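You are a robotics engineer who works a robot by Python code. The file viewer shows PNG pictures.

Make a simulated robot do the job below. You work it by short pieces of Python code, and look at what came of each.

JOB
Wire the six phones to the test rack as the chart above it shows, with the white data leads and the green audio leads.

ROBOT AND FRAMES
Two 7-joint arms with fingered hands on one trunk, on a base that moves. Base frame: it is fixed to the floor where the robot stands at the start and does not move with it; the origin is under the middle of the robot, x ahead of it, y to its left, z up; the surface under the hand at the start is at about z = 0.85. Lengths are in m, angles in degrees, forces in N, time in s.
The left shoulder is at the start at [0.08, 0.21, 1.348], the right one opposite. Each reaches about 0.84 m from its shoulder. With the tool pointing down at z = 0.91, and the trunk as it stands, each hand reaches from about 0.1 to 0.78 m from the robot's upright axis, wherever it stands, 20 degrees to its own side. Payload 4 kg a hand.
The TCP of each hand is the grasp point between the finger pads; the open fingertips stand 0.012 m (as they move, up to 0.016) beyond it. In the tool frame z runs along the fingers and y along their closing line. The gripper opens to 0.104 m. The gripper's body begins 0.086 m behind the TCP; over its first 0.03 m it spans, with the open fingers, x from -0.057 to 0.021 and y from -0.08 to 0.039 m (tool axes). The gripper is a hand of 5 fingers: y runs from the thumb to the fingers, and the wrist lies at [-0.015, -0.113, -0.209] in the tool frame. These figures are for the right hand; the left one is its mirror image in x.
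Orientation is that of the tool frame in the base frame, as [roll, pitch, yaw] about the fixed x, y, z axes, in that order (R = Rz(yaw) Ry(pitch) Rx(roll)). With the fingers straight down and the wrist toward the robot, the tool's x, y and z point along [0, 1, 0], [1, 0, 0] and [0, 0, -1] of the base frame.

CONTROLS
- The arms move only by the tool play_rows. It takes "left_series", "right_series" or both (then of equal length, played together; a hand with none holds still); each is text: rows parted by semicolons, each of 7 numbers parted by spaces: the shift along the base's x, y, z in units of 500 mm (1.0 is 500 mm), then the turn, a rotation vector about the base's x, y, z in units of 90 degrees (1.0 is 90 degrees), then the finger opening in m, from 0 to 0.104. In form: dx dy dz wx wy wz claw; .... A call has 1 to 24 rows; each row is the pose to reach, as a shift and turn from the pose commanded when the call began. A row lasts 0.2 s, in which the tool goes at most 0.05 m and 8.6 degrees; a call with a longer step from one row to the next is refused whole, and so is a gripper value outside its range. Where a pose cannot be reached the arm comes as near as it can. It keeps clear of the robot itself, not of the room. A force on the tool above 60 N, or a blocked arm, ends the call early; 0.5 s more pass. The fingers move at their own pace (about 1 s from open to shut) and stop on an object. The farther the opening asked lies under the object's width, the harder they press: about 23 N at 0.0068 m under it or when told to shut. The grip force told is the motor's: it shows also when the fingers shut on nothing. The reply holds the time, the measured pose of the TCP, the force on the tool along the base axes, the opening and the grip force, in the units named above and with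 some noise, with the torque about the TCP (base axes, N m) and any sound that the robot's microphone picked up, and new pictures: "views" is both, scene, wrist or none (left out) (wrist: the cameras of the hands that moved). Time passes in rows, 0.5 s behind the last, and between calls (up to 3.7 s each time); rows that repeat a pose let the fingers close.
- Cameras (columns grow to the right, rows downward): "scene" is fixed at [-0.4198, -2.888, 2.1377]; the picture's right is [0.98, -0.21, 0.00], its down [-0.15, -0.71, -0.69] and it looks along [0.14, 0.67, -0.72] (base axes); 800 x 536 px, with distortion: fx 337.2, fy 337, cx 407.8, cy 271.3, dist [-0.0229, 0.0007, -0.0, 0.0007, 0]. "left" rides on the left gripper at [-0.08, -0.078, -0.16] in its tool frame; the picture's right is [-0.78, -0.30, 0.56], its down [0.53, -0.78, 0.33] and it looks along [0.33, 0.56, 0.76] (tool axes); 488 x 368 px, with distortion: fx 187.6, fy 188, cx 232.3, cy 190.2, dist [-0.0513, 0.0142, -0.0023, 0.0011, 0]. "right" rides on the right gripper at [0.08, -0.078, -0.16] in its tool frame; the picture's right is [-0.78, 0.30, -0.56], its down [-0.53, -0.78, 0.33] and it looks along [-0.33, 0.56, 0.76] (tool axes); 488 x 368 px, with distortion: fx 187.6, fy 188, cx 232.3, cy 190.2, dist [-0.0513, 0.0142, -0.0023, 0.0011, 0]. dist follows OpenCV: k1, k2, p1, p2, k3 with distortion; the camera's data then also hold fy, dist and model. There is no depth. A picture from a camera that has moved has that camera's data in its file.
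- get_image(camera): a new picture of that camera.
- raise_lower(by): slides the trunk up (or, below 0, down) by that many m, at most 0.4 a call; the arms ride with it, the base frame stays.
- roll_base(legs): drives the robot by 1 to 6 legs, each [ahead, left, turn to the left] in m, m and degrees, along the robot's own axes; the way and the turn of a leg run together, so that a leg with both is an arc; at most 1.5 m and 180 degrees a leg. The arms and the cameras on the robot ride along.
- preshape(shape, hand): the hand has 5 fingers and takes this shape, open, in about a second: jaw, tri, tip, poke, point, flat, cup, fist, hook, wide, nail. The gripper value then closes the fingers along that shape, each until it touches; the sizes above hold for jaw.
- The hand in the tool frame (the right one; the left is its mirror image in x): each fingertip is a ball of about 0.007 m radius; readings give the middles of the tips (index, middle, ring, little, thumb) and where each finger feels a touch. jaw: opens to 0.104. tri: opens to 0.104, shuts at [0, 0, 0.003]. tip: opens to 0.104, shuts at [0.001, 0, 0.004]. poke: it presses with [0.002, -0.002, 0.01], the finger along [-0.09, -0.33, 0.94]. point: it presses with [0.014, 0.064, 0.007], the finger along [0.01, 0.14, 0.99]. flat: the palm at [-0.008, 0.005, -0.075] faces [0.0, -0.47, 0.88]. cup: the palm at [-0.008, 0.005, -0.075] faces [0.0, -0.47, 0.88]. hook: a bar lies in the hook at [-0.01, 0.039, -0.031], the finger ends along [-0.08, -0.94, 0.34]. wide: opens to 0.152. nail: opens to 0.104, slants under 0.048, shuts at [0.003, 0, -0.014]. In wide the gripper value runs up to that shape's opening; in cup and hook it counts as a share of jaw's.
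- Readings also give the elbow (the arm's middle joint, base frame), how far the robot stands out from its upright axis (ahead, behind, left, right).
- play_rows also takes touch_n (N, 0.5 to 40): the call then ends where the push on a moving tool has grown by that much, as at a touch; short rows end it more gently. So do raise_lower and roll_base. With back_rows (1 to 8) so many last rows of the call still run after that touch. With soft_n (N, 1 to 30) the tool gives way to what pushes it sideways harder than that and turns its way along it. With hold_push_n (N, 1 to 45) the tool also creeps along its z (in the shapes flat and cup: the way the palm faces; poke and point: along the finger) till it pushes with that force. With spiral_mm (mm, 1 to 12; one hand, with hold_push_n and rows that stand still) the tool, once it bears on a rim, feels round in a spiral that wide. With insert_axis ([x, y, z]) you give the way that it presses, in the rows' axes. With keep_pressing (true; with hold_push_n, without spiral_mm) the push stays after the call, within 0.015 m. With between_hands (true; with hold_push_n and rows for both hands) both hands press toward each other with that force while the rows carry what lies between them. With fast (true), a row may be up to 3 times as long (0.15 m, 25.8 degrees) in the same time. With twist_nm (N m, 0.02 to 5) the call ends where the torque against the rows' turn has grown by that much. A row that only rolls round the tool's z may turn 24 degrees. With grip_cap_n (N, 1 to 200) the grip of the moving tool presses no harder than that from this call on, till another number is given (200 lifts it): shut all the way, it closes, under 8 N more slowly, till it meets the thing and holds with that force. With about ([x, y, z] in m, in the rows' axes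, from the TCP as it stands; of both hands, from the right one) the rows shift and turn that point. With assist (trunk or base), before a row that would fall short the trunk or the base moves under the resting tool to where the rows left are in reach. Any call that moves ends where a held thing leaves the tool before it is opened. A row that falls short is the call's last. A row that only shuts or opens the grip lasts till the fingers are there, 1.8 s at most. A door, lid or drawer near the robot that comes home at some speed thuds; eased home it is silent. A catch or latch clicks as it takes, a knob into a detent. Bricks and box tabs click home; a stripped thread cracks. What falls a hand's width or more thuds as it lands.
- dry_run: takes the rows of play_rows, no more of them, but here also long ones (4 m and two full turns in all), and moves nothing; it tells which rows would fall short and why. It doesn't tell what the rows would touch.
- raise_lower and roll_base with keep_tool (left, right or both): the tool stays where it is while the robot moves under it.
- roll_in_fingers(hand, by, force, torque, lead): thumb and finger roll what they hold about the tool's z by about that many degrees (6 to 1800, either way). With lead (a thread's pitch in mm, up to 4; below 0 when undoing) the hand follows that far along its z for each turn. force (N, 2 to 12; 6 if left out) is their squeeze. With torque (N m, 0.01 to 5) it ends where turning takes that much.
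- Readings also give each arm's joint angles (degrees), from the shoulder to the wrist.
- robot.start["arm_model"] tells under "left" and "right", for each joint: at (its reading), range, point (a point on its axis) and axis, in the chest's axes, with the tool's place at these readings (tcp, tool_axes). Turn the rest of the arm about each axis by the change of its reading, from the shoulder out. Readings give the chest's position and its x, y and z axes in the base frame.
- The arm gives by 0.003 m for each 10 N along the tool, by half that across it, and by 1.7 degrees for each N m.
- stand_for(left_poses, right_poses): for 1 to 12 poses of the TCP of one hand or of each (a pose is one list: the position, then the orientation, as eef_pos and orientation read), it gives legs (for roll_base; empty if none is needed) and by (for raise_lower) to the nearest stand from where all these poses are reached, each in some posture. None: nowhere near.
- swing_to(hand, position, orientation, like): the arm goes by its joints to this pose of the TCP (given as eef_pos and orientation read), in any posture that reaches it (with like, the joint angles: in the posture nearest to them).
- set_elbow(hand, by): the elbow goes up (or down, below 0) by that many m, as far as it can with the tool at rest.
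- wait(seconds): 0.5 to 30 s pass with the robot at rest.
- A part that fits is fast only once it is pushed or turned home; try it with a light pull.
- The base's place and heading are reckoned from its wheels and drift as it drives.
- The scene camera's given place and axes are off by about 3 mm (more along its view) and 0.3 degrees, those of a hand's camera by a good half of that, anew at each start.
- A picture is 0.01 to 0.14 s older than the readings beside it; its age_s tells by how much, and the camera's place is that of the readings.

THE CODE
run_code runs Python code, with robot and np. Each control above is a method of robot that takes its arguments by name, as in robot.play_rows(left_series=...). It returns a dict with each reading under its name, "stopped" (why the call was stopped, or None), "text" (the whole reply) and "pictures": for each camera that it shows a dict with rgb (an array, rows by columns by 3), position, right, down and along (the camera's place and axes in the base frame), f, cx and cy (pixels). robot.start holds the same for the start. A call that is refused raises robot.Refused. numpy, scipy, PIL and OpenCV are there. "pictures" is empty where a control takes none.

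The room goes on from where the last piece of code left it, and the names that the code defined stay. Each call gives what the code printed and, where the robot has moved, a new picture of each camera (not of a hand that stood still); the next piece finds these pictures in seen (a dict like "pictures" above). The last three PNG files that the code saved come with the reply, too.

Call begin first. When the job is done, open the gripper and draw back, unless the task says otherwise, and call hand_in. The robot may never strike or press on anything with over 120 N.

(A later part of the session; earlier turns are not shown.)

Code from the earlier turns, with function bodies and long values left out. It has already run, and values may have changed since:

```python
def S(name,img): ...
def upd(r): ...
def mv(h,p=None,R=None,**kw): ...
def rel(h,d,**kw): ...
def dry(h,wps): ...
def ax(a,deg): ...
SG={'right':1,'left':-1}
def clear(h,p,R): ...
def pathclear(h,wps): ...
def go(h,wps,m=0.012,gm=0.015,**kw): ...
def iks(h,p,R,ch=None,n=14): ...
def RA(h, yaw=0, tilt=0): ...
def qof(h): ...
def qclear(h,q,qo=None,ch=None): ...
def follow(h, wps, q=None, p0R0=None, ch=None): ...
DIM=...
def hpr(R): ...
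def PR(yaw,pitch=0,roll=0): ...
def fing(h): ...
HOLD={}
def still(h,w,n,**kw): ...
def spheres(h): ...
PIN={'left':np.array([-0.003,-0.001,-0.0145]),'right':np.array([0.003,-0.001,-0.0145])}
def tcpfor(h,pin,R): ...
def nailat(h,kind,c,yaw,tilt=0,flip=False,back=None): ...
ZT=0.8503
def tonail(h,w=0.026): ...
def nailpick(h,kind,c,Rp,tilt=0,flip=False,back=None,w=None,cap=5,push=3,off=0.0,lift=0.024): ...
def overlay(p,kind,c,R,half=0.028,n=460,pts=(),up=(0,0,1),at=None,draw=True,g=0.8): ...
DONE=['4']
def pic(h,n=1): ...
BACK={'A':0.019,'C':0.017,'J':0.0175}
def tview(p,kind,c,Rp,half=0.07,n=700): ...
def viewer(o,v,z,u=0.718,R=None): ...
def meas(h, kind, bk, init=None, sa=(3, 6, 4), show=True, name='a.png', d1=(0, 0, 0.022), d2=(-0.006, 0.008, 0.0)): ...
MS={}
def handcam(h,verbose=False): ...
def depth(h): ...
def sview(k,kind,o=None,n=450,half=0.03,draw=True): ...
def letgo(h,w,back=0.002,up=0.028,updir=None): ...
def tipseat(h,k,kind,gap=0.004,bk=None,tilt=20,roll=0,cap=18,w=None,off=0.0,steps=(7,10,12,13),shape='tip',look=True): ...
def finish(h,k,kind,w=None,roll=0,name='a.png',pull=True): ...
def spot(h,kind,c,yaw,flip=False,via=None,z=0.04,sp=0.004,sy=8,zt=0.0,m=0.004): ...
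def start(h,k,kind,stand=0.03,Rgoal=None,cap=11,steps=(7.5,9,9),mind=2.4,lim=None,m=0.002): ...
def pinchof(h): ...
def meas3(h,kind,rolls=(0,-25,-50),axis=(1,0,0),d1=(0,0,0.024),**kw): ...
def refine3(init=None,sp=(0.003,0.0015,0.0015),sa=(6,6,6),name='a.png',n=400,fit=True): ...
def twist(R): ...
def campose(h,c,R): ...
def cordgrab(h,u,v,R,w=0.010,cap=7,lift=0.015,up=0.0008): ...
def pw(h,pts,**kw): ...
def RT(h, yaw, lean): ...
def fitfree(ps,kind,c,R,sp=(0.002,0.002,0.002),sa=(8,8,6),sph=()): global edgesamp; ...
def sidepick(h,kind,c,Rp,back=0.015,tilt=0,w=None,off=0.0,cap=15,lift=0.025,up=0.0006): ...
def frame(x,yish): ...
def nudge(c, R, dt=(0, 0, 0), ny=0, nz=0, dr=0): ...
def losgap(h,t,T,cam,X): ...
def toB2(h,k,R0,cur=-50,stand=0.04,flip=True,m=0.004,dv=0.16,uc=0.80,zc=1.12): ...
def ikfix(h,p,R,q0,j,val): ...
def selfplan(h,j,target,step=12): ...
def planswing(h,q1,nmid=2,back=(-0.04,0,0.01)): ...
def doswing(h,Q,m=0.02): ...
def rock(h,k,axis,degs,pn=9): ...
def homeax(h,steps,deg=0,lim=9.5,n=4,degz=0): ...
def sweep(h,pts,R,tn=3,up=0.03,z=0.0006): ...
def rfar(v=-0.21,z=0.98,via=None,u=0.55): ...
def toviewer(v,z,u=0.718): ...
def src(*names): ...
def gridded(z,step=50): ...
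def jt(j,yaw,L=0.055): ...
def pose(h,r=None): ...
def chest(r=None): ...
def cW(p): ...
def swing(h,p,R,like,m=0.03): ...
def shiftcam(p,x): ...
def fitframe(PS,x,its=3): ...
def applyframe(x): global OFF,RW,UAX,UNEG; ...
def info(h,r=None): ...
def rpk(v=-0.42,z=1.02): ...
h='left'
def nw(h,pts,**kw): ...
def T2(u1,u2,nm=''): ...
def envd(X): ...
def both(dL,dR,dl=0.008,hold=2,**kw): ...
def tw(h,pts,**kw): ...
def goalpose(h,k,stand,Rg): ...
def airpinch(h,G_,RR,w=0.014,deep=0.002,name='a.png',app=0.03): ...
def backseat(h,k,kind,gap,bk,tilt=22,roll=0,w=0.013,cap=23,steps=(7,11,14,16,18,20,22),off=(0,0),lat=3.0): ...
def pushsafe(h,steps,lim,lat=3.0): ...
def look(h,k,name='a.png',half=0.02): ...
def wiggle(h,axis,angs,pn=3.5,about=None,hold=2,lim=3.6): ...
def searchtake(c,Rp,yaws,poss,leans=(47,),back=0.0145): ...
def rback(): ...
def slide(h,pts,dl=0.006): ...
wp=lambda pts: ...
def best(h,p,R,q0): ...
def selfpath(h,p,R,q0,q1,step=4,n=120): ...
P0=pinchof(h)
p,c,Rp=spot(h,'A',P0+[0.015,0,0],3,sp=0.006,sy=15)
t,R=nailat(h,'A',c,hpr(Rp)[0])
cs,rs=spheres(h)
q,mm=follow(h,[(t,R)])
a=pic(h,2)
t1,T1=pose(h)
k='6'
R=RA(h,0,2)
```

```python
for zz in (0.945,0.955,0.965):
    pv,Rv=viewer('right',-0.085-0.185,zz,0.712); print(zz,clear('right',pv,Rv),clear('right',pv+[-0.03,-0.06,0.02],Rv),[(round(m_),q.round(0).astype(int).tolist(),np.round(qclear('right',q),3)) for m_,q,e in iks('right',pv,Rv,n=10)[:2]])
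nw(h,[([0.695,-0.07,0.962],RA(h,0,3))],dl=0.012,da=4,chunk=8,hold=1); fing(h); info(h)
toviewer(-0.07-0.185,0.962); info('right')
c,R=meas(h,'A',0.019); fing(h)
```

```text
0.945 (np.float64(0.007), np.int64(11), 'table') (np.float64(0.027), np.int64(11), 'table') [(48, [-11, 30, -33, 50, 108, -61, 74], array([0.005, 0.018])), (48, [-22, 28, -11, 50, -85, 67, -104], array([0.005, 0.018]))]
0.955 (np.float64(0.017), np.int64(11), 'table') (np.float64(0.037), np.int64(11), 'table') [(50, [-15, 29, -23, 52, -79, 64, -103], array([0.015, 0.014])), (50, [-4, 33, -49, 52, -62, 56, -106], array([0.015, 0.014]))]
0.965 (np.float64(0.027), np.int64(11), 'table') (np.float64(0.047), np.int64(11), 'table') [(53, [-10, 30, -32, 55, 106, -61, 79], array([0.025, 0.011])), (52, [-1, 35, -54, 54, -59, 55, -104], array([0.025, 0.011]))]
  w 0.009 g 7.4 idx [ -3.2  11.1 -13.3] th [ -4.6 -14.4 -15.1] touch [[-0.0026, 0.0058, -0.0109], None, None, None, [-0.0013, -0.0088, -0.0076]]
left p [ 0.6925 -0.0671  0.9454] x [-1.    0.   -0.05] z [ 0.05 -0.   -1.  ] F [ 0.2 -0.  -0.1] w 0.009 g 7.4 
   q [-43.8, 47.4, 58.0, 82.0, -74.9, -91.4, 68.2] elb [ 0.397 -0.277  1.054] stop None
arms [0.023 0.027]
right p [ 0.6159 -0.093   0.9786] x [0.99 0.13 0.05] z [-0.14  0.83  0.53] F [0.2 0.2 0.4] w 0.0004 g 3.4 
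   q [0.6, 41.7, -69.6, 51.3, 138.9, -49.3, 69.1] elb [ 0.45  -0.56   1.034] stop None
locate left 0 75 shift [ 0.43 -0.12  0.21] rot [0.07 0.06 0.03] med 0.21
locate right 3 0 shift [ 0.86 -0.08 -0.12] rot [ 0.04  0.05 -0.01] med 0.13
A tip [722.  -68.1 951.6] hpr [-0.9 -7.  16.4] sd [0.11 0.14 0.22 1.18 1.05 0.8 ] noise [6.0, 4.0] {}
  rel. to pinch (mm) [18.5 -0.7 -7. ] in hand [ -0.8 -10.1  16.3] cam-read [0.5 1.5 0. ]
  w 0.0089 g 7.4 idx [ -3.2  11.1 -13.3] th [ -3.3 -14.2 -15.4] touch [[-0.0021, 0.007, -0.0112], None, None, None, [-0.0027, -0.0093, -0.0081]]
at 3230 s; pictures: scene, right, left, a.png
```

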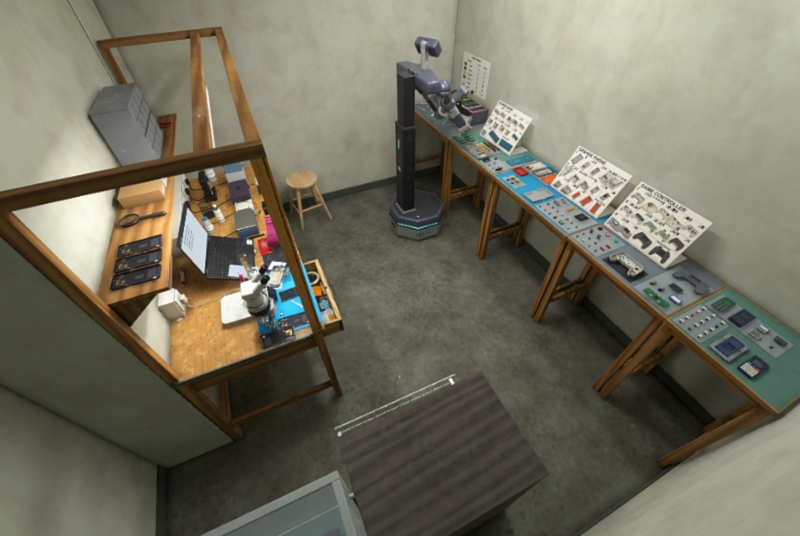

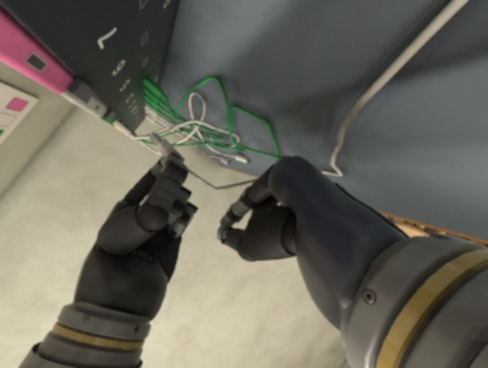

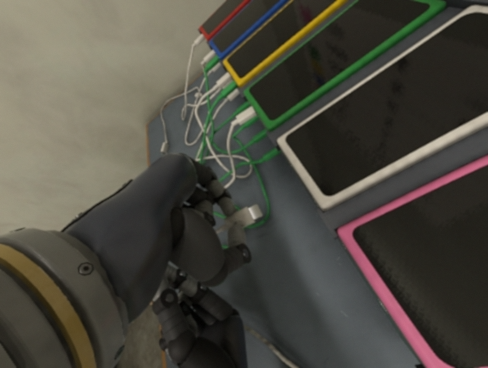

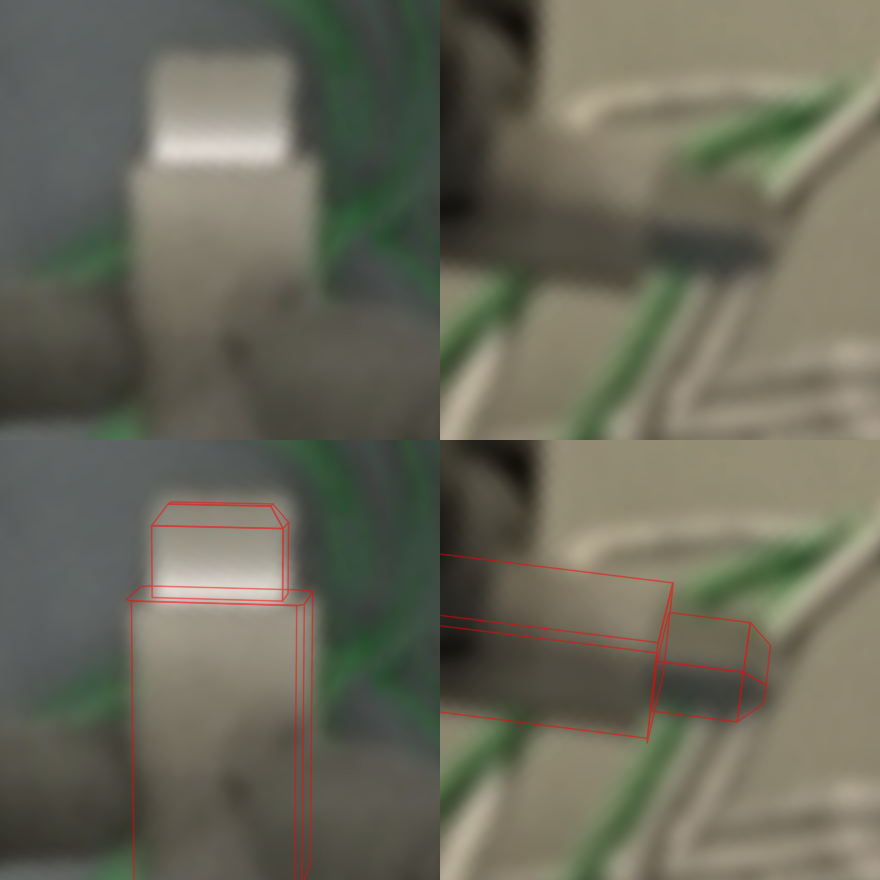

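```python
def setdown(h,u,v,R,w=0.026,tn=1.2):
    kind,cl,Rl=HOLD[h]
    nw(h,[([u,v,ZT+0.035],R)],dl=0.012,da=4,chunk=8,hold=1,m=0.003,gm=0.008)
    r=rel(h,[0,0,-0.03],dl=0.0015,touch_n=tn,ok=True); t1,T1=pose(h); print('down at',((t1+T1@PIN[h])[2]-ZT)*1000)
    still(h,w,3); rel(h,[0,0,0.025],dl=0.008); return t1+T1@cl,hpr(T1@Rl)[0]
rel('right',[-0.03,-0.17,0.03],dl=0.03); print(qclear('right',qof('right')))
c,yw=setdown(h,0.675,-0.135,RA(h,3,0))
p,c,Rp=spot(h,'A',c,yw,sp=0.004,sy=10); S('a.png',tview(p,'A',c,Rp,half=0.09)); info(h); print(qclear(h,qof(h)))
```

```text
(np.float64(0.051387814543813616), np.float64(0.038163281592795854))
STOPPED stopped in row 17 (left hand): the force on the tool changed by as much as was asked; the commanded pose now lies on the row's line, as far along as the tool got
down at 11.212106848393688
A front [ 691.9 -132.   854.3] ypr [-0.7 -0.6 -0.9] n [59] rms [0.14] sd [0.4 0.3 0.6 1.5 1.6 1. ] 
left p [ 0.6508 -0.1326  0.8831] x [-1.   -0.04  0.  ] z [-0.  0. -1.] F [-0.3 -0.3  1.2] w 0.0259 g 0.0 
   q [-62.4, 58.4, 88.4, 79.2, -95.3, -77.7, 80.7] elb [ 0.357 -0.352  1.105] stop None
(np.float64(0.04046053833137609), np.float64(0.003588239142263236))
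at 3244 s; pictures: scene, right, left, a.png
```

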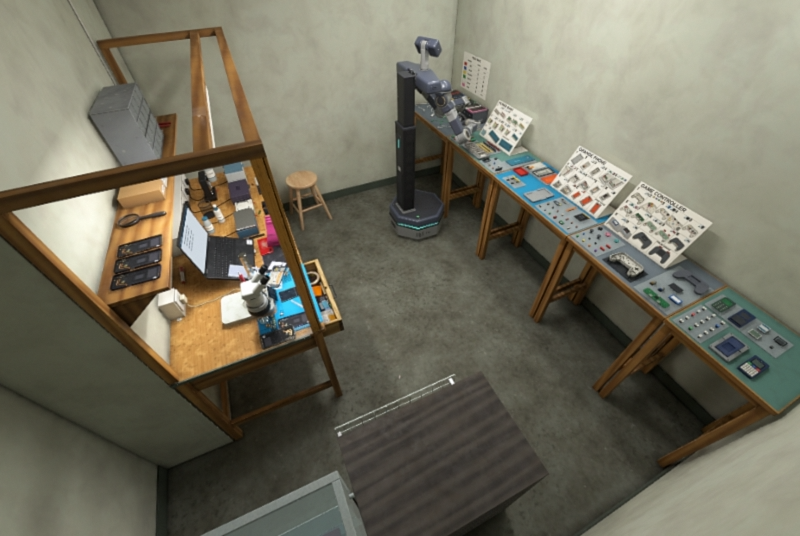

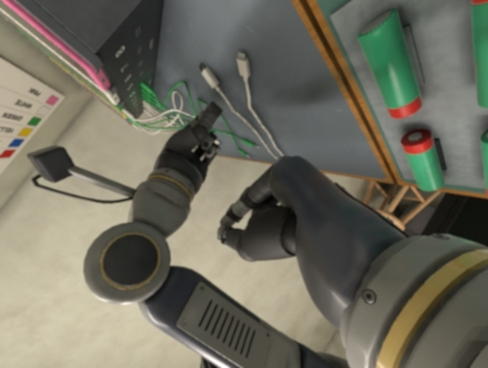

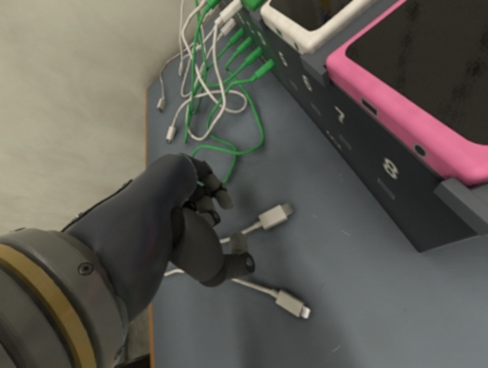

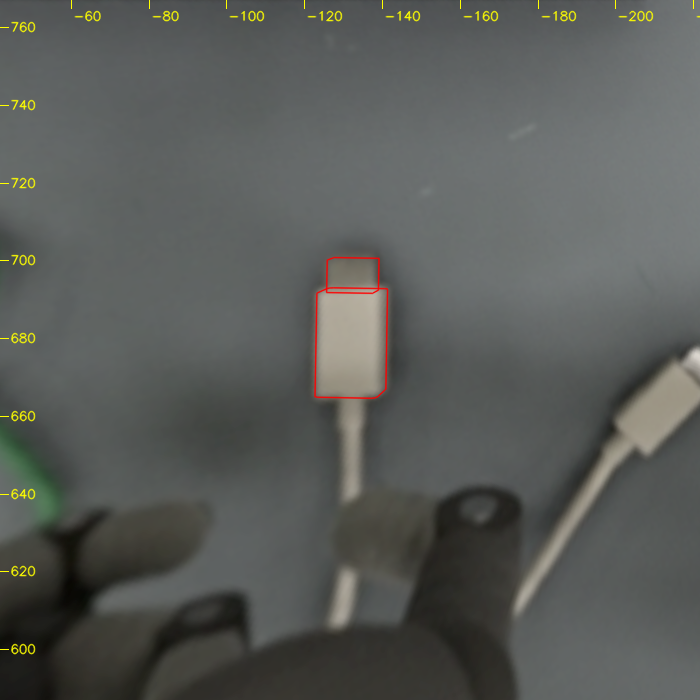

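```python
upd(robot.set_elbow(hand=h,by=-0.06)); info(h); print(qclear(h,qof(h)))
def nailpick2(h,kind,c,Rp,roll=1.8,back=None,w=None,cap=5,push=4,off=0.0,lift=0.02,tilt=0):
    yaw=hpr(Rp)[0]; w=w or DIM[kind]['W']+0.010
    t,R=nailat(h,kind,c,yaw,tilt,False,back); pin=t+R@PIN[h]; R=ax(PR(yaw)[:,0],-SG[h]*roll)@R; t=tcpfor(h,pin,R)+R[:,1]*off
    mv(h,t+[0,0,0.018],R,hold=2,dl=0.01,da=5,w=w)
    mv(h,t+[0,0,0.012],R,hold=2); e=(t+[0,0,0.012]-pose(h)[0])*[1,1,0]
    r=mv(h,t+e+[0,0,-0.003],R,dl=0.0015,touch_n=2.5,ok=True); print('touch at',((pose(h)[0]-t)*1000).round(1))
    dn=[0,0,-1.]
    r=still(h,w,4,hold_push_n=push,insert_axis=dn); print(r['stopped'],((pose(h)[0]-t)*1000).round(1),r[h+'_mean force']); fing(h)
    r=still(h,0.0,3,hold_push_n=push,grip_cap_n=cap,insert_axis=dn); print(r['stopped'],((pose(h)[0]-t)*1000).round(1),r[h+'_mean force']); fing(h)
    tG,RG=pose(h); HOLD[h]=(kind,RG.T@(c+[0,0,0.001]-tG),RG.T@Rp)
    if lift: rel(h,[0,0,lift],dl=0.008,hold=2); fing(h)
print(SG)
nailpick2(h,'A',c,Rp,back=0.017)
a=pic(h,2); b=pic('right',2); t1,T1=pose(h); S('a.png',np.hstack([overlay(x,'A',t1+T1@HOLD[h][1],T1@HOLD[h][2],0.03,600) for x in (a,b)]))
```

```text
left p [ 0.6507 -0.1331  0.8831] x [-1.   -0.04  0.  ] z [-0.    0.01 -1.  ] F [ 0.3 -0.3  0.5] w 0.0259 g 0.0 
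   q [-59.8, 46.4, 71.9, 79.2, -80.6, -90.0, 81.3] elb [ 0.345 -0.311  1.052] stop None
(np.float64(0.04084985341438408), np.float64(-0.006403587579362352))
{'right': 1, 'left': -1}
STOPPED stopped in row 11 (left hand): the force on the tool changed by as much as was asked; the commanded pose now lies on the row's line, as far along as the tool got
touch at [ 0.6  0.  -0.1]
None [ 0.6  0.2 -0.6] [-0.35, -0.84, 3.34]
  w 0.0263 g 0.0 idx [ -2.2  19.7 -14.1] th [ -2.9 -21.3 -14.7] touch [[-0.0058, 0.0164, -0.0063], None, None, None, [0.0011, -0.022, -0.0074]]
None [-0.9  0.5 -1.1] [0.41, -0.19, 3.52]
  w 0.0137 g 4.9 idx [ -2.8  12.3 -13.2] th [ -3.  -16.  -16.5] touch [[-0.0041, 0.0085, -0.0119], None, None, None, [-0.0025, -0.0122, -0.0131]]
  w 0.0108 g 4.8 idx [ -2.4  12.2 -13.1] th [ -2.2 -13.7 -15.1] touch [[-0.0038, 0.0086, -0.0137], None, None, None, [-0.0016, -0.0076, -0.0148]]
at 3254 s; pictures: scene, left, a.png
```

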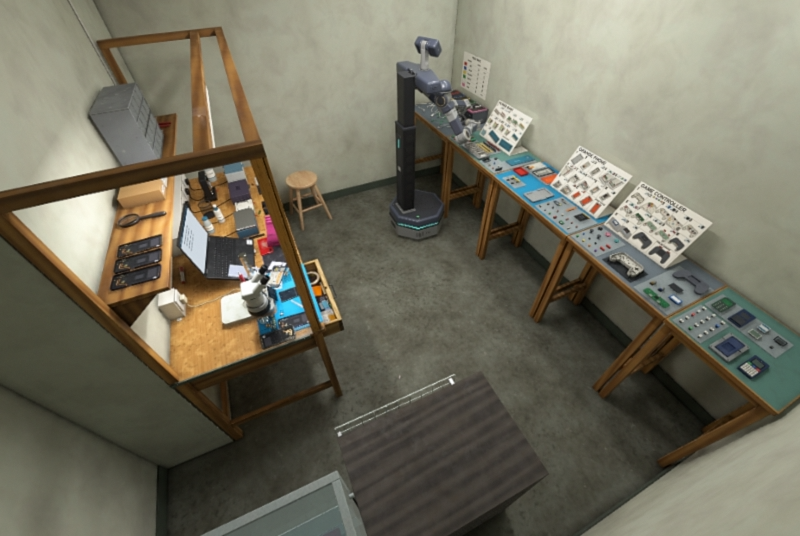

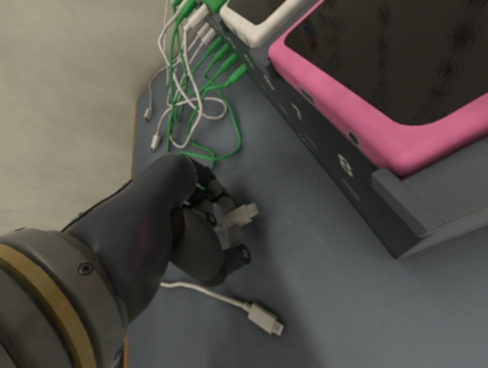

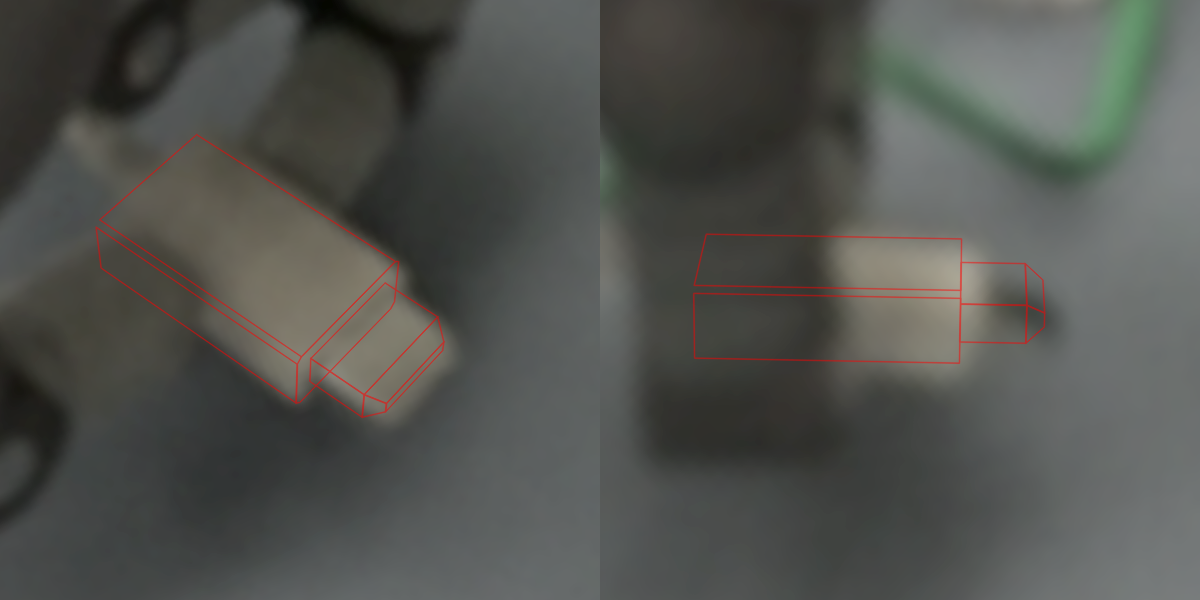

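```python
still(h,0.0,2,grip_cap_n=7); fing(h)
nw(h,[([0.68,-0.10,0.91],RA(h,0,2)),([0.695,-0.07,0.962],RA(h,0,3))],dl=0.012,da=4,chunk=8,hold=1,gm=0.005); fing(h); info(h); print(qclear(h,qof(h)))
pv,Rv=viewer('right',-0.07-0.185,0.962); go('right',[(pv+[-0.02,-0.06,0.01],Rv),(pv,Rv)],m=0.002,gm=0.008,chunk=8,hold=2); print(qclear(h,qof(h)))
c,R=meas(h,'A',0.017); fing(h)
```

```text
w 0.0113 g 7.3 idx [ -2.7  12.5 -13.9] th [ -2.7 -14.1 -16.5] touch [[-0.0025, 0.0084, -0.0137], None, None, None, [-0.0029, -0.0085, -0.0148]]
  w 0.0113 g 6.8 idx [ -2.7  12.5 -13.9] th [ -2.7 -14.1 -16.5] touch [[-0.0028, 0.0085, -0.0142], None, None, None, [-0.0017, -0.0081, -0.0154]]
left p [ 0.6926 -0.0701  0.9472] x [-1.    0.   -0.05] z [ 0.05  0.   -1.  ] F [-0.1 -0.2 -1.4] w 0.0113 g 6.8 
   q [-51.6, 73.0, 92.7, 82.2, -106.2, -65.3, 68.3] elb [ 0.42  -0.355  1.178] stop None
(np.float64(0.06354104683555042), np.float64(0.07424476828069387))
(np.float64(0.0626891079732398), np.float64(0.029097643173070398))
locate left 0 74 shift [0.41 0.62 0.78] rot [ 0.11  0.01 -0.03] med 0.23
locate right 2 0 shift [0.26 0.   0.03] rot [0.06 0.03 0.03] med 0.5
A tip [722.1 -68.8 958.1] hpr [ 0.4 -9.2  8.8] sd [0.17 0.15 0.25 1.44 1.31 0.75] noise [5.9, 5.4] {}
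  rel. to pinch (mm) [17.1  0.5 -0.5] in hand [  0.6 -12.2   8.6] cam-read [1.3 1.  1.3]
  w 0.0111 g 6.9 idx [ -2.7  12.5 -13.9] th [ -1.5 -13.8 -14.7] touch [[-0.0019, 0.0075, -0.0145], None, None, None, [-0.0016, -0.0086, -0.0153]]
at 3262 s; pictures: scene, right, left, a.png
```

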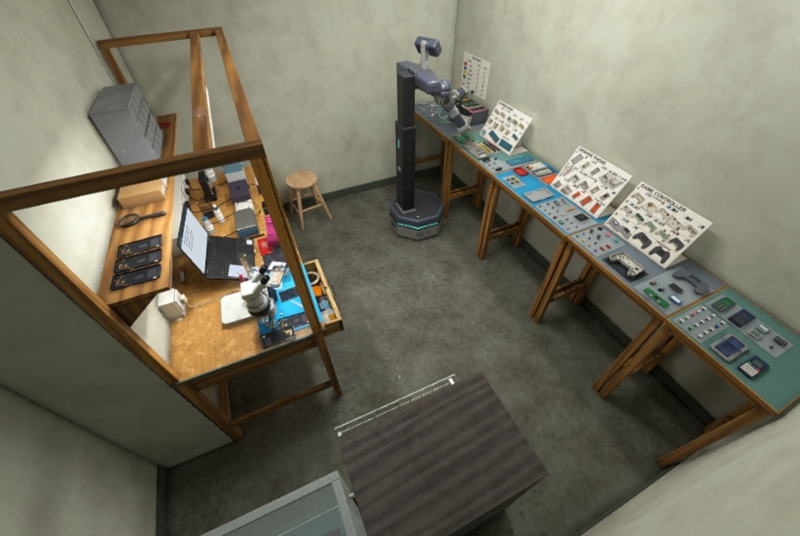

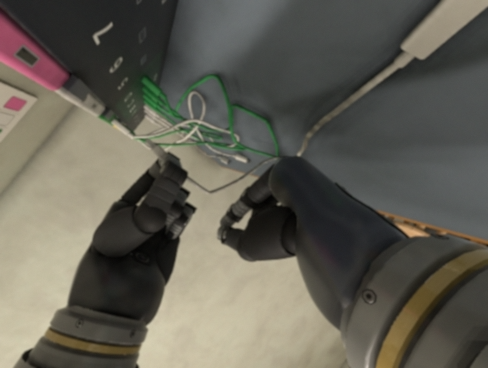

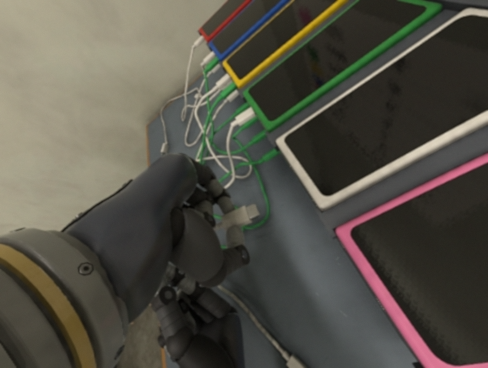

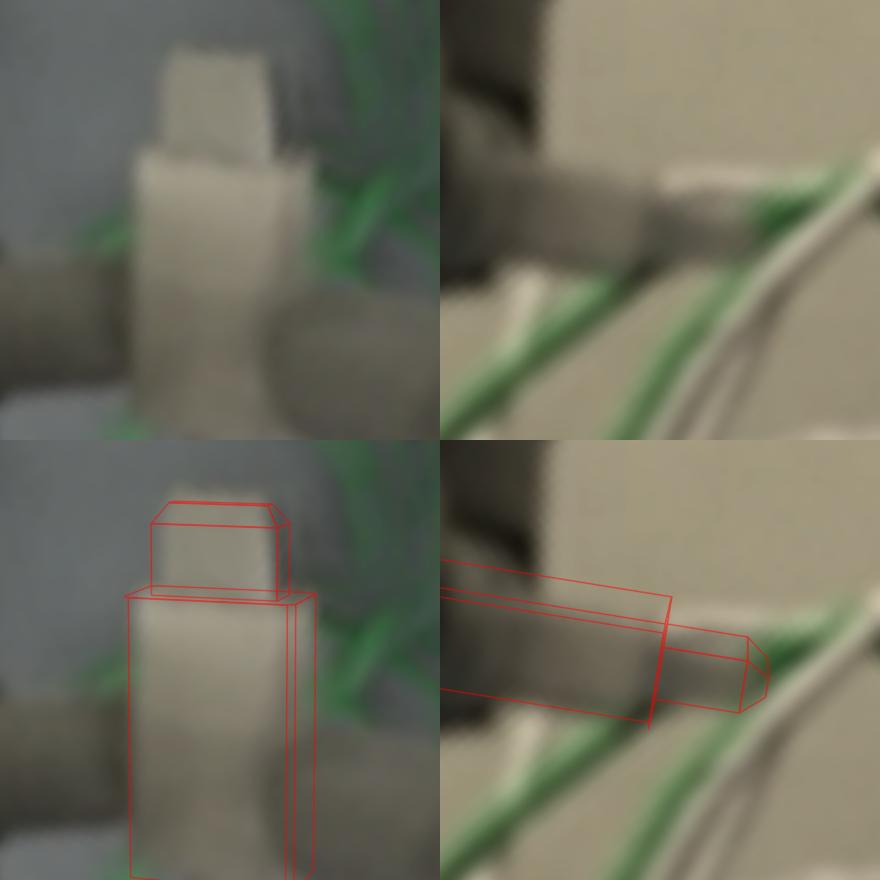

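```python
rel(h,[0,0,0.022],dl=0.012,hold=1); kind='A'
t1,T1=pose(h); HOLD[h]=('A',HOLD[h][1],T1.T@PR(0.4,-8,3))
c,R=meas3(h,'A',rolls=(0,-22,14),sa=(5,4,4),n=460); M=MS['m']; print(hpr(R)); fing(h)
```

```text
locate right 2 0 shift [0.14 0.05 0.09] rot [0.04 0.04 0.02] med 0.5
A tip [722.8 -71.  979.8] hpr [-1.  -3.6 -1.9] sd [0.13 0.22 0.12 0.83 0.52 0.97] noise [13.4, 11.4, 10.4] {}
  rel. to pinch (mm) [17.9 -2.1 15.1]
[-1.  -3.6 -1.9]
  w 0.0112 g 7.2 idx [ -2.7  12.5 -13.9] th [ -1.9 -14.2 -14.5] touch [[-0.0035, 0.0069, -0.0143], None, None, None, [-0.0021, -0.0091, -0.015]]
at 3270 s; pictures: scene, left, a.png
```

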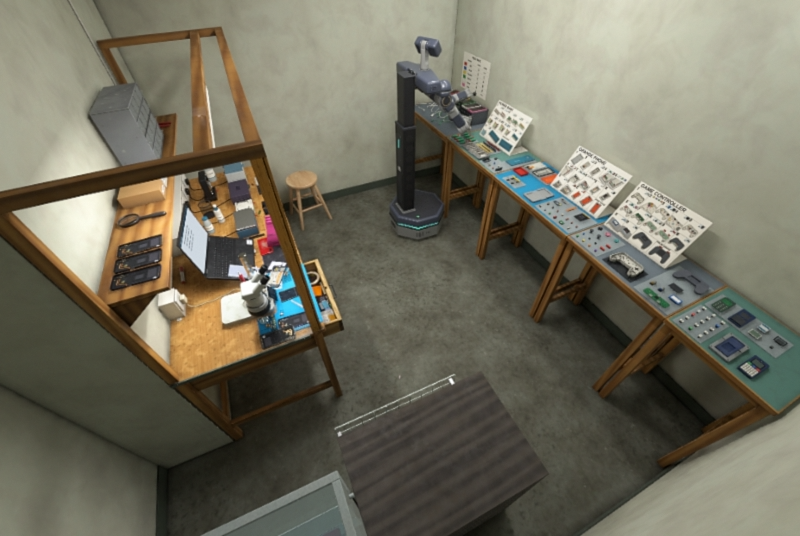

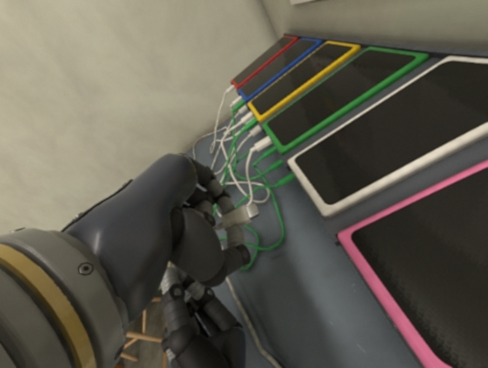

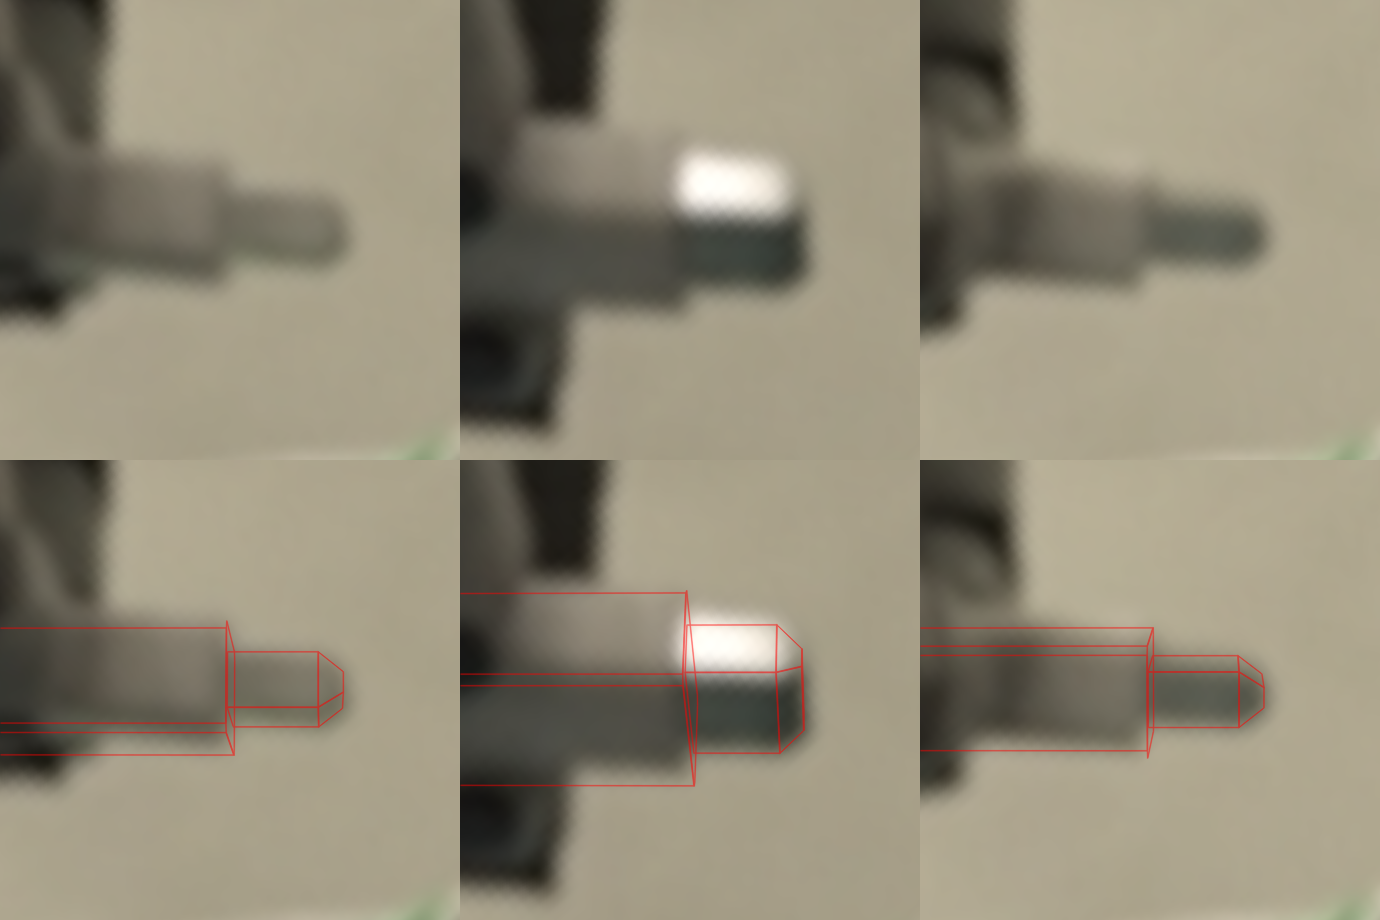

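```python
c2,R2=nudge(c,R,dt=(0,0.6,0.8),nz=-6,dr=1.5)
c2,R2=refine3(init=(c2,R2),fit=False,n=400)
a,t1,T1=handcam(h); cc,RR_=t1+T1@HOLD[h][1],T1@HOLD[h][2]
S('b.png',np.hstack([overlay(a,'A',cc,RR_,0.02,600,draw=d,up=RR_[:,0],g=0.65) for d in (False,True)])); print(hpr(R2))
```

```text
rel. to pinch (mm) [16.1 -1.  17.7]
[-1.2 -9.6 -0.4]
at 3270 s; pictures: a.png, b.png
```

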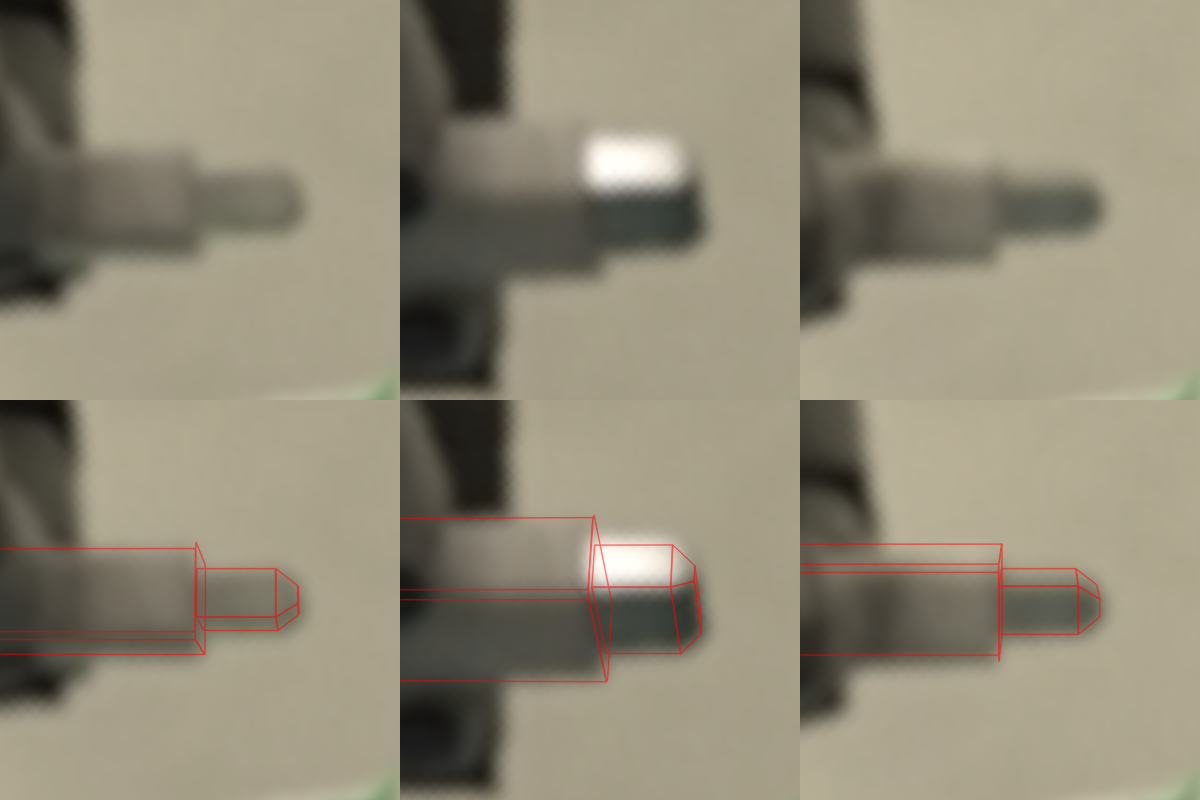

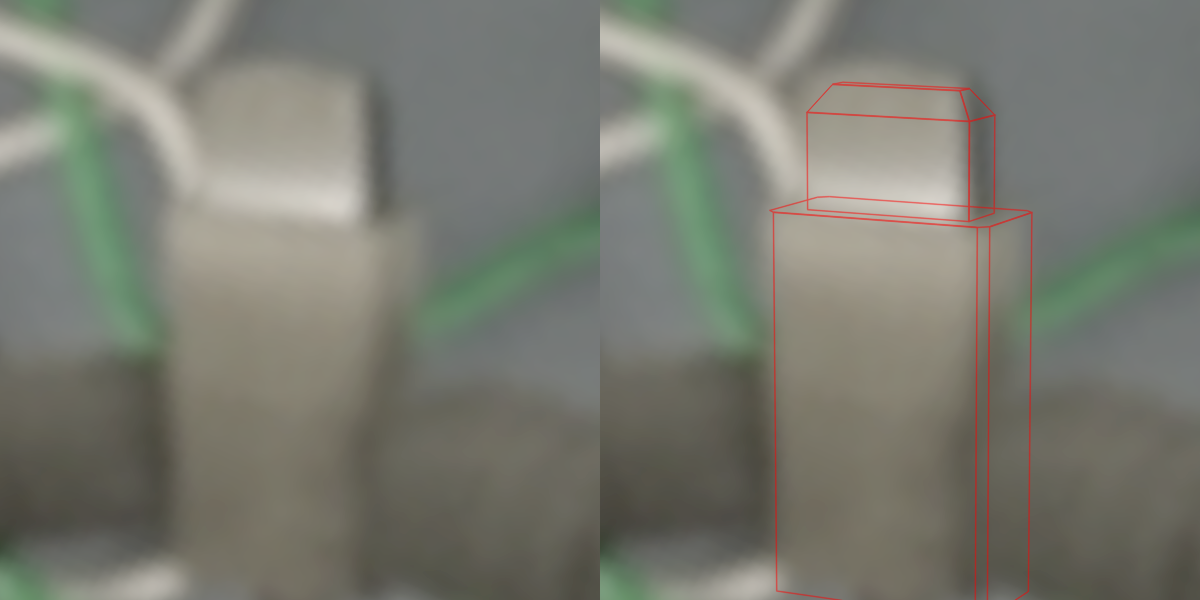

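```python
c2,R2=nudge(c2,R2,dt=(0.2,0.5,-0.1),nz=1.5); t_,T_=MS['m']['tT']; HOLD[h]=('A',T_.T@(c2-t_),T_.T@R2)
P=pinchof(h); t1,T1=pose(h); go(h,[(P-ax([1,0,0],-14)@T1@(T1.T@(P-t1)),ax([1,0,0],-14)@T1)],m=0.003,gm=0.004,chunk=8)
p0,T0=pose('right'); go('right',[(p0+[-0.0,-0.11,0.0],T0)],m=0.003,gm=0.008,chunk=8,hold=1)
tg,Tg=goalpose(h,k,-0.005,PR(0.1)); q,mm=follow(h,[(tg,Tg)]); print(q.round(0),mm,qclear(h,q),clear(h,tg,Tg),hpr(Tg@RA(h,0,0).T))
ok=start(h,k,'A'); print(ok,depth(h)); S('a.png',np.hstack([MS['own'],sview(k,'A',n=400)])); info(h)
```

```text
[ -46.   65.   93.   67. -104.  -58.   85.] 52.92817401699634 (np.float64(0.009238127932198479), np.float64(0.03758090874029256)) (np.float64(0.009), np.int64(3), 'rack') [ 0.9 11.1  0.5]
tip error [0.8 0.8 0.4] hpr [-0.2 -0.3 -0. ] hand [ 0.7 10.9  0.5] own shift [None, None]
tip error [ 2.3  0.5 -0. ] hpr [-0.1 -0.2  0. ] hand [ 0.7 10.9  0.5] own shift [None, None]
  w 0.0105 g 7.2 idx [ -3.2  11.6 -13.1] th [ -1.7 -14.1 -15.8] touch [[-0.0028, 0.0083, -0.0143], None, None, None, [-0.0018, -0.0077, -0.0148]]
before [-4.8 -0.7  0.1]
STOPPED stopped in row 12 (left hand): the force on the tool changed by as much as was asked; the commanded pose now lies on the row's line, as far along as the tool got
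touch [ 2.2 -0.5  0.5] {}
push [ 3.3 -0.   0.2] [-2.8  0.7 -0.3] {}
  w 0.0111 g 6.6 idx [ -2.9  12.  -13.6] th [ -1.8 -13.4 -14.9] touch [[-0.003, 0.0078, -0.0144], None, None, None, [-0.0017, -0.0077, -0.0147]]
  w 0.0105 g 10.7 idx [ -4.2  12.1 -14. ] th [ -2.4 -14.6 -15.8] touch [[-0.0039, 0.0072, -0.0137], None, None, None, [-0.0018, -0.0072, -0.0146]]
7.5 None [ 4.6  0.8 -0.3] [-5.7  0.8  0.2] {}
9 None [ 5.7  0.4 -0.1] [-6.6  0.5  0. ] {}
9 None [ 6.6  0.8 -0.1] [-8.   0.4  0.1] {}
  w 0.0105 g 11.6 idx [ -3.   12.5 -13.6] th [ -1.5 -15.4 -16. ] touch [[-0.003, 0.0077, -0.0143], None, None, None, [-0.0012, -0.0086, -0.0152]]
False [ 6.5998  0.7862 -0.1043]
left p [ 0.7474 -0.0774  0.8826] x [-0.98 -0.02 -0.19] z [ 0.19  0.01 -0.98] F [-8.8  0.2  0. ] w 0.0105 g 11.6 
   q [-46.0, 64.8, 91.8, 67.1, -103.1, -59.3, 85.0] elb [ 0.43  -0.325  1.137] stop None
at 3285 s; pictures: scene, right, left, a.png
```

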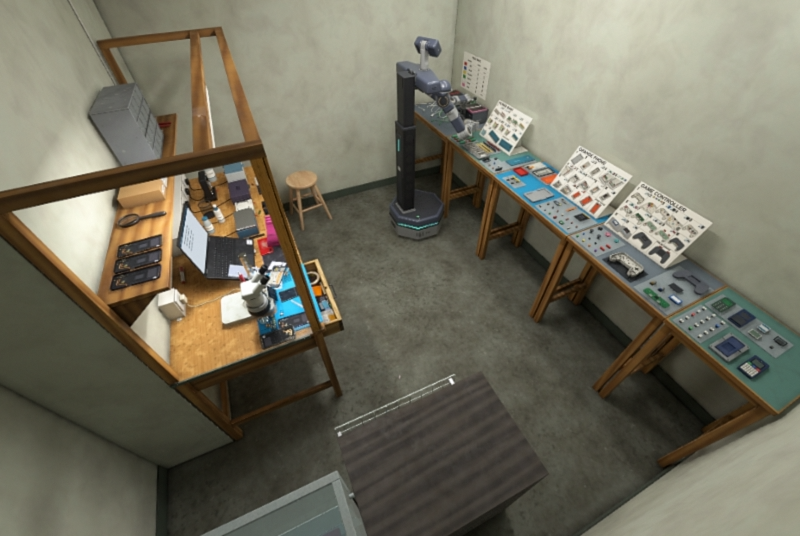

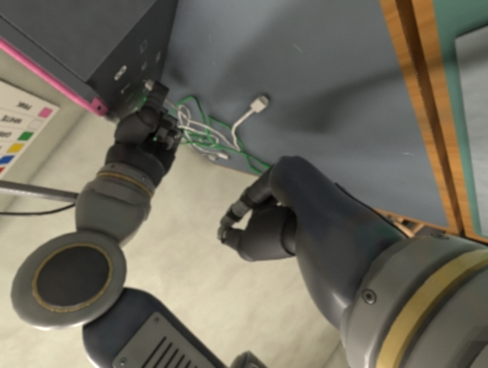

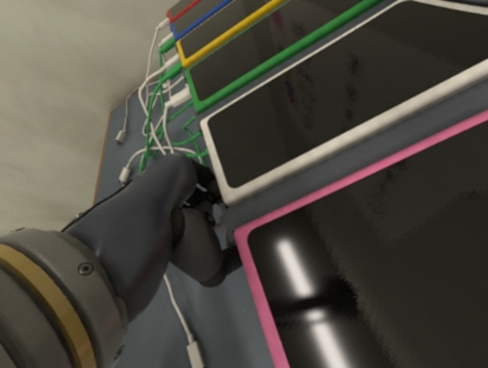

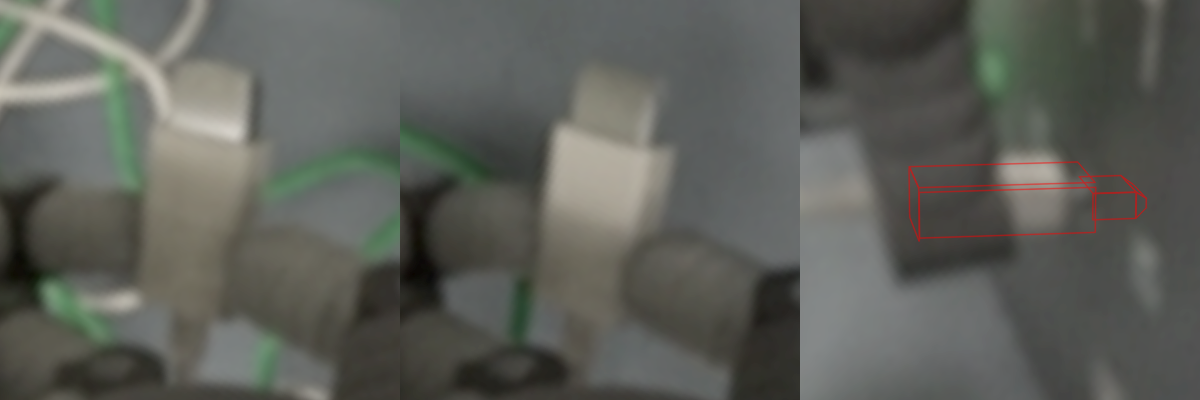

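```python
letgo(h,0.021)
ok=tipseat(h,k,'A',cap=22,steps=(7,10,12,13,14,15)); print(ok)
if not ok: S('a.png',np.hstack([MS['pre'][0],MS['pre'][1],sview(k,'A')]))
else:
    finish(h,k,'A'); DONE.append(k); print(DONE)
```

```text
F [-6.01 -0.15  0.15]
  w 0.0208 g 0.1 idx [ -3.2  16.3 -14.6] th [ -2.6 -18.6 -15.3] touch None
hand error [ 1.7 -0.7 -0. ]
  w 0.0127 g 4.9 idx [-1.5 12.9  3.9] th [ -0.4 -13.2   3.2] touch [[-0.0006, 0.0092, 0.0039], None, None, None, [0.0008, -0.0074, 0.003]]
  w 0.0117 g 21.7 idx [-1.1 11.2  3.5] th [ -0.6 -11.7   2. ] touch [[-0.0003, 0.0079, 0.0028], None, None, None, [0.0, -0.0077, 0.0036]]
7 None [ 2.   1.6 -0.3] [-3.5  0.4  0.1] {}
10 None [ 3.7  1.4 -0.9] [-7.6  1.   0. ] {}
12 None [ 5.1  2.9 -0.6] [-10.    0.6   0.1] {}
13 None [ 5.6  2.7 -0.7] [-11.6   0.    0.3] {}
14 None [ 8.1  0.7 -1.7] [-12.4  -1.2   0.3] {'heard': 'snap'}
  w 0.0108 g 21.6 idx [-1.6 12.1  4.4] th [  0.5 -11.4   1.9] touch [[0.0002, 0.0093, 0.003], None, None, None, [0.0005, -0.0075, 0.0028]]
True
pull [-4.8 -0.7  1.2] [-0.3 -1.8  0. ] {}
{}
['4', '3', '1', 'Dblue', 'Dred', 'A', 'B', 'C', 'Ablue', 'Dyellow', 'Ayellow', 'D', 'Dgreen', '6']
at 3315 s; pictures: scene, left, a.png
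```

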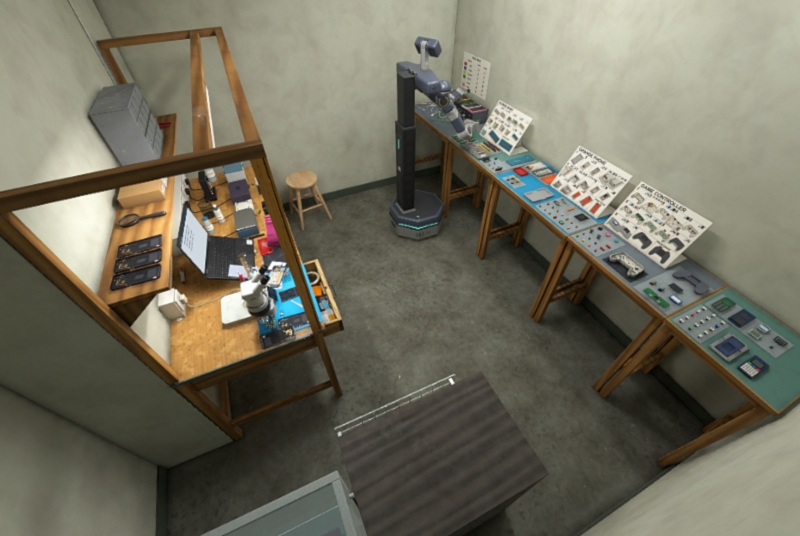

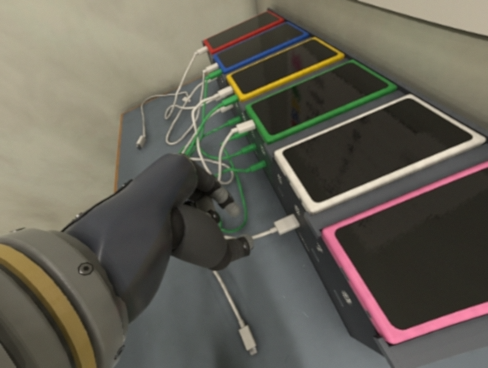

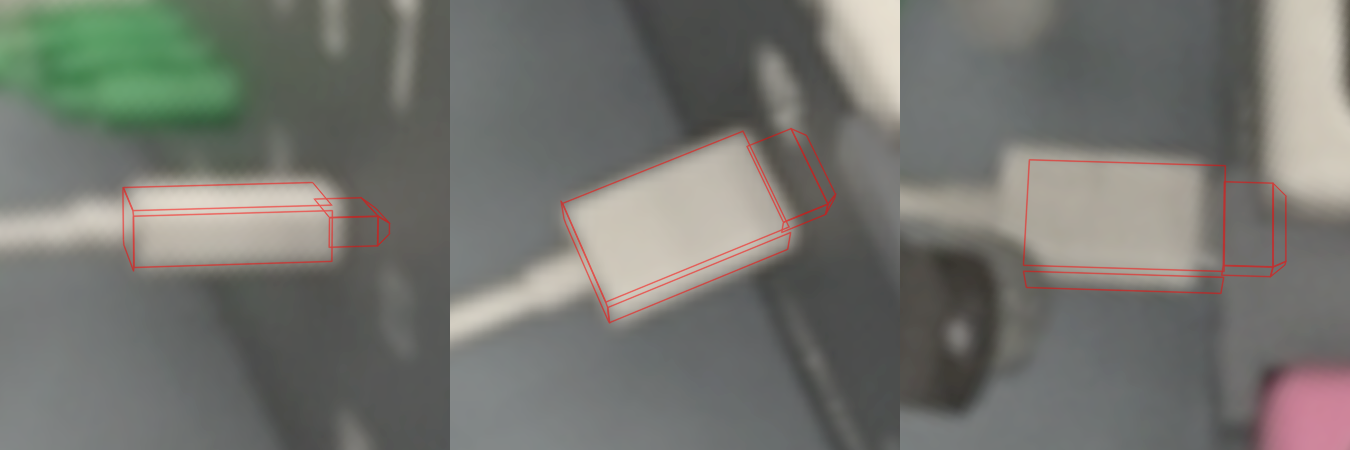

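```python
p0,T0=pose('right'); go('right',[(p0+[-0.04,-0.08,0.05],T0),([0.56,-0.48,1.06],RA('right',100,40))],m=0.003,gm=0.005,chunk=8); info('right')
wps=[(np.array([0.62,-0.06,1.0]),RA(h,-20,10)),(np.array([0.56,0.05,1.0]),RA(h,-90,0)),(np.array([0.56,0.17,0.97]),RA(h,-130,0))]
print(follow(h,wps),dry(h,wps)[:40],pathclear(h,wps))
for mg,q,e in iks(h,*nailat(h,'A',[0.54,0.125,0.854],-140),n=20): print(round(mg),q.round(0),e.round(3))
```

```text
right p [ 0.5598 -0.4765  1.0596] x [-0.13  0.75  0.64] z [-0.11  0.63 -0.76] F [-0.8  0.5  0.6] w 0.0004 g 2.4 
   q [89.3, 58.3, -86.6, 123.9, 83.8, -60.7, 30.9] elb [ 0.233 -0.791  1.105] stop None
(array([  19.7499,   73.9057,   87.4386,   77.3048,  -46.4749, -114.9733, -130.3912]), np.float64(0.0267413212386316)) every row is in reach
left fingertips at ((np.float64(0.07), np.int64(0), 'rack'), np.float64(0.242))
24 [ 23.  77. 118.  68. 113.  91.  30.] [ 0.535 -0.023  1.202]
21 [  83.   36.  -45.   68. -118.   94.   92.] [0.265 0.047 1.011]
21 [ 86.  38. -53.  68.  67. -91. -86.] [0.253 0.061 1.02 ]
17 [  90.   76. -116.   68.  -51.   54.   88.] [0.24  0.175 1.198]
16 [-86. -50. 103.  68.  85. -79. -83.] [0.224 0.107 1.065]
16 [-86. -50. 102.  68. -94.  78.  97.] [0.223 0.109 1.068]
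12 [  18.   63.   98.   68.  -44. -103. -142.] [ 0.519 -0.055  1.13 ]
0 [ 20.  47.  73.  68. 164. 111.  53.] [ 0.467 -0.064  1.055]
at 3321 s; pictures: scene, right
```

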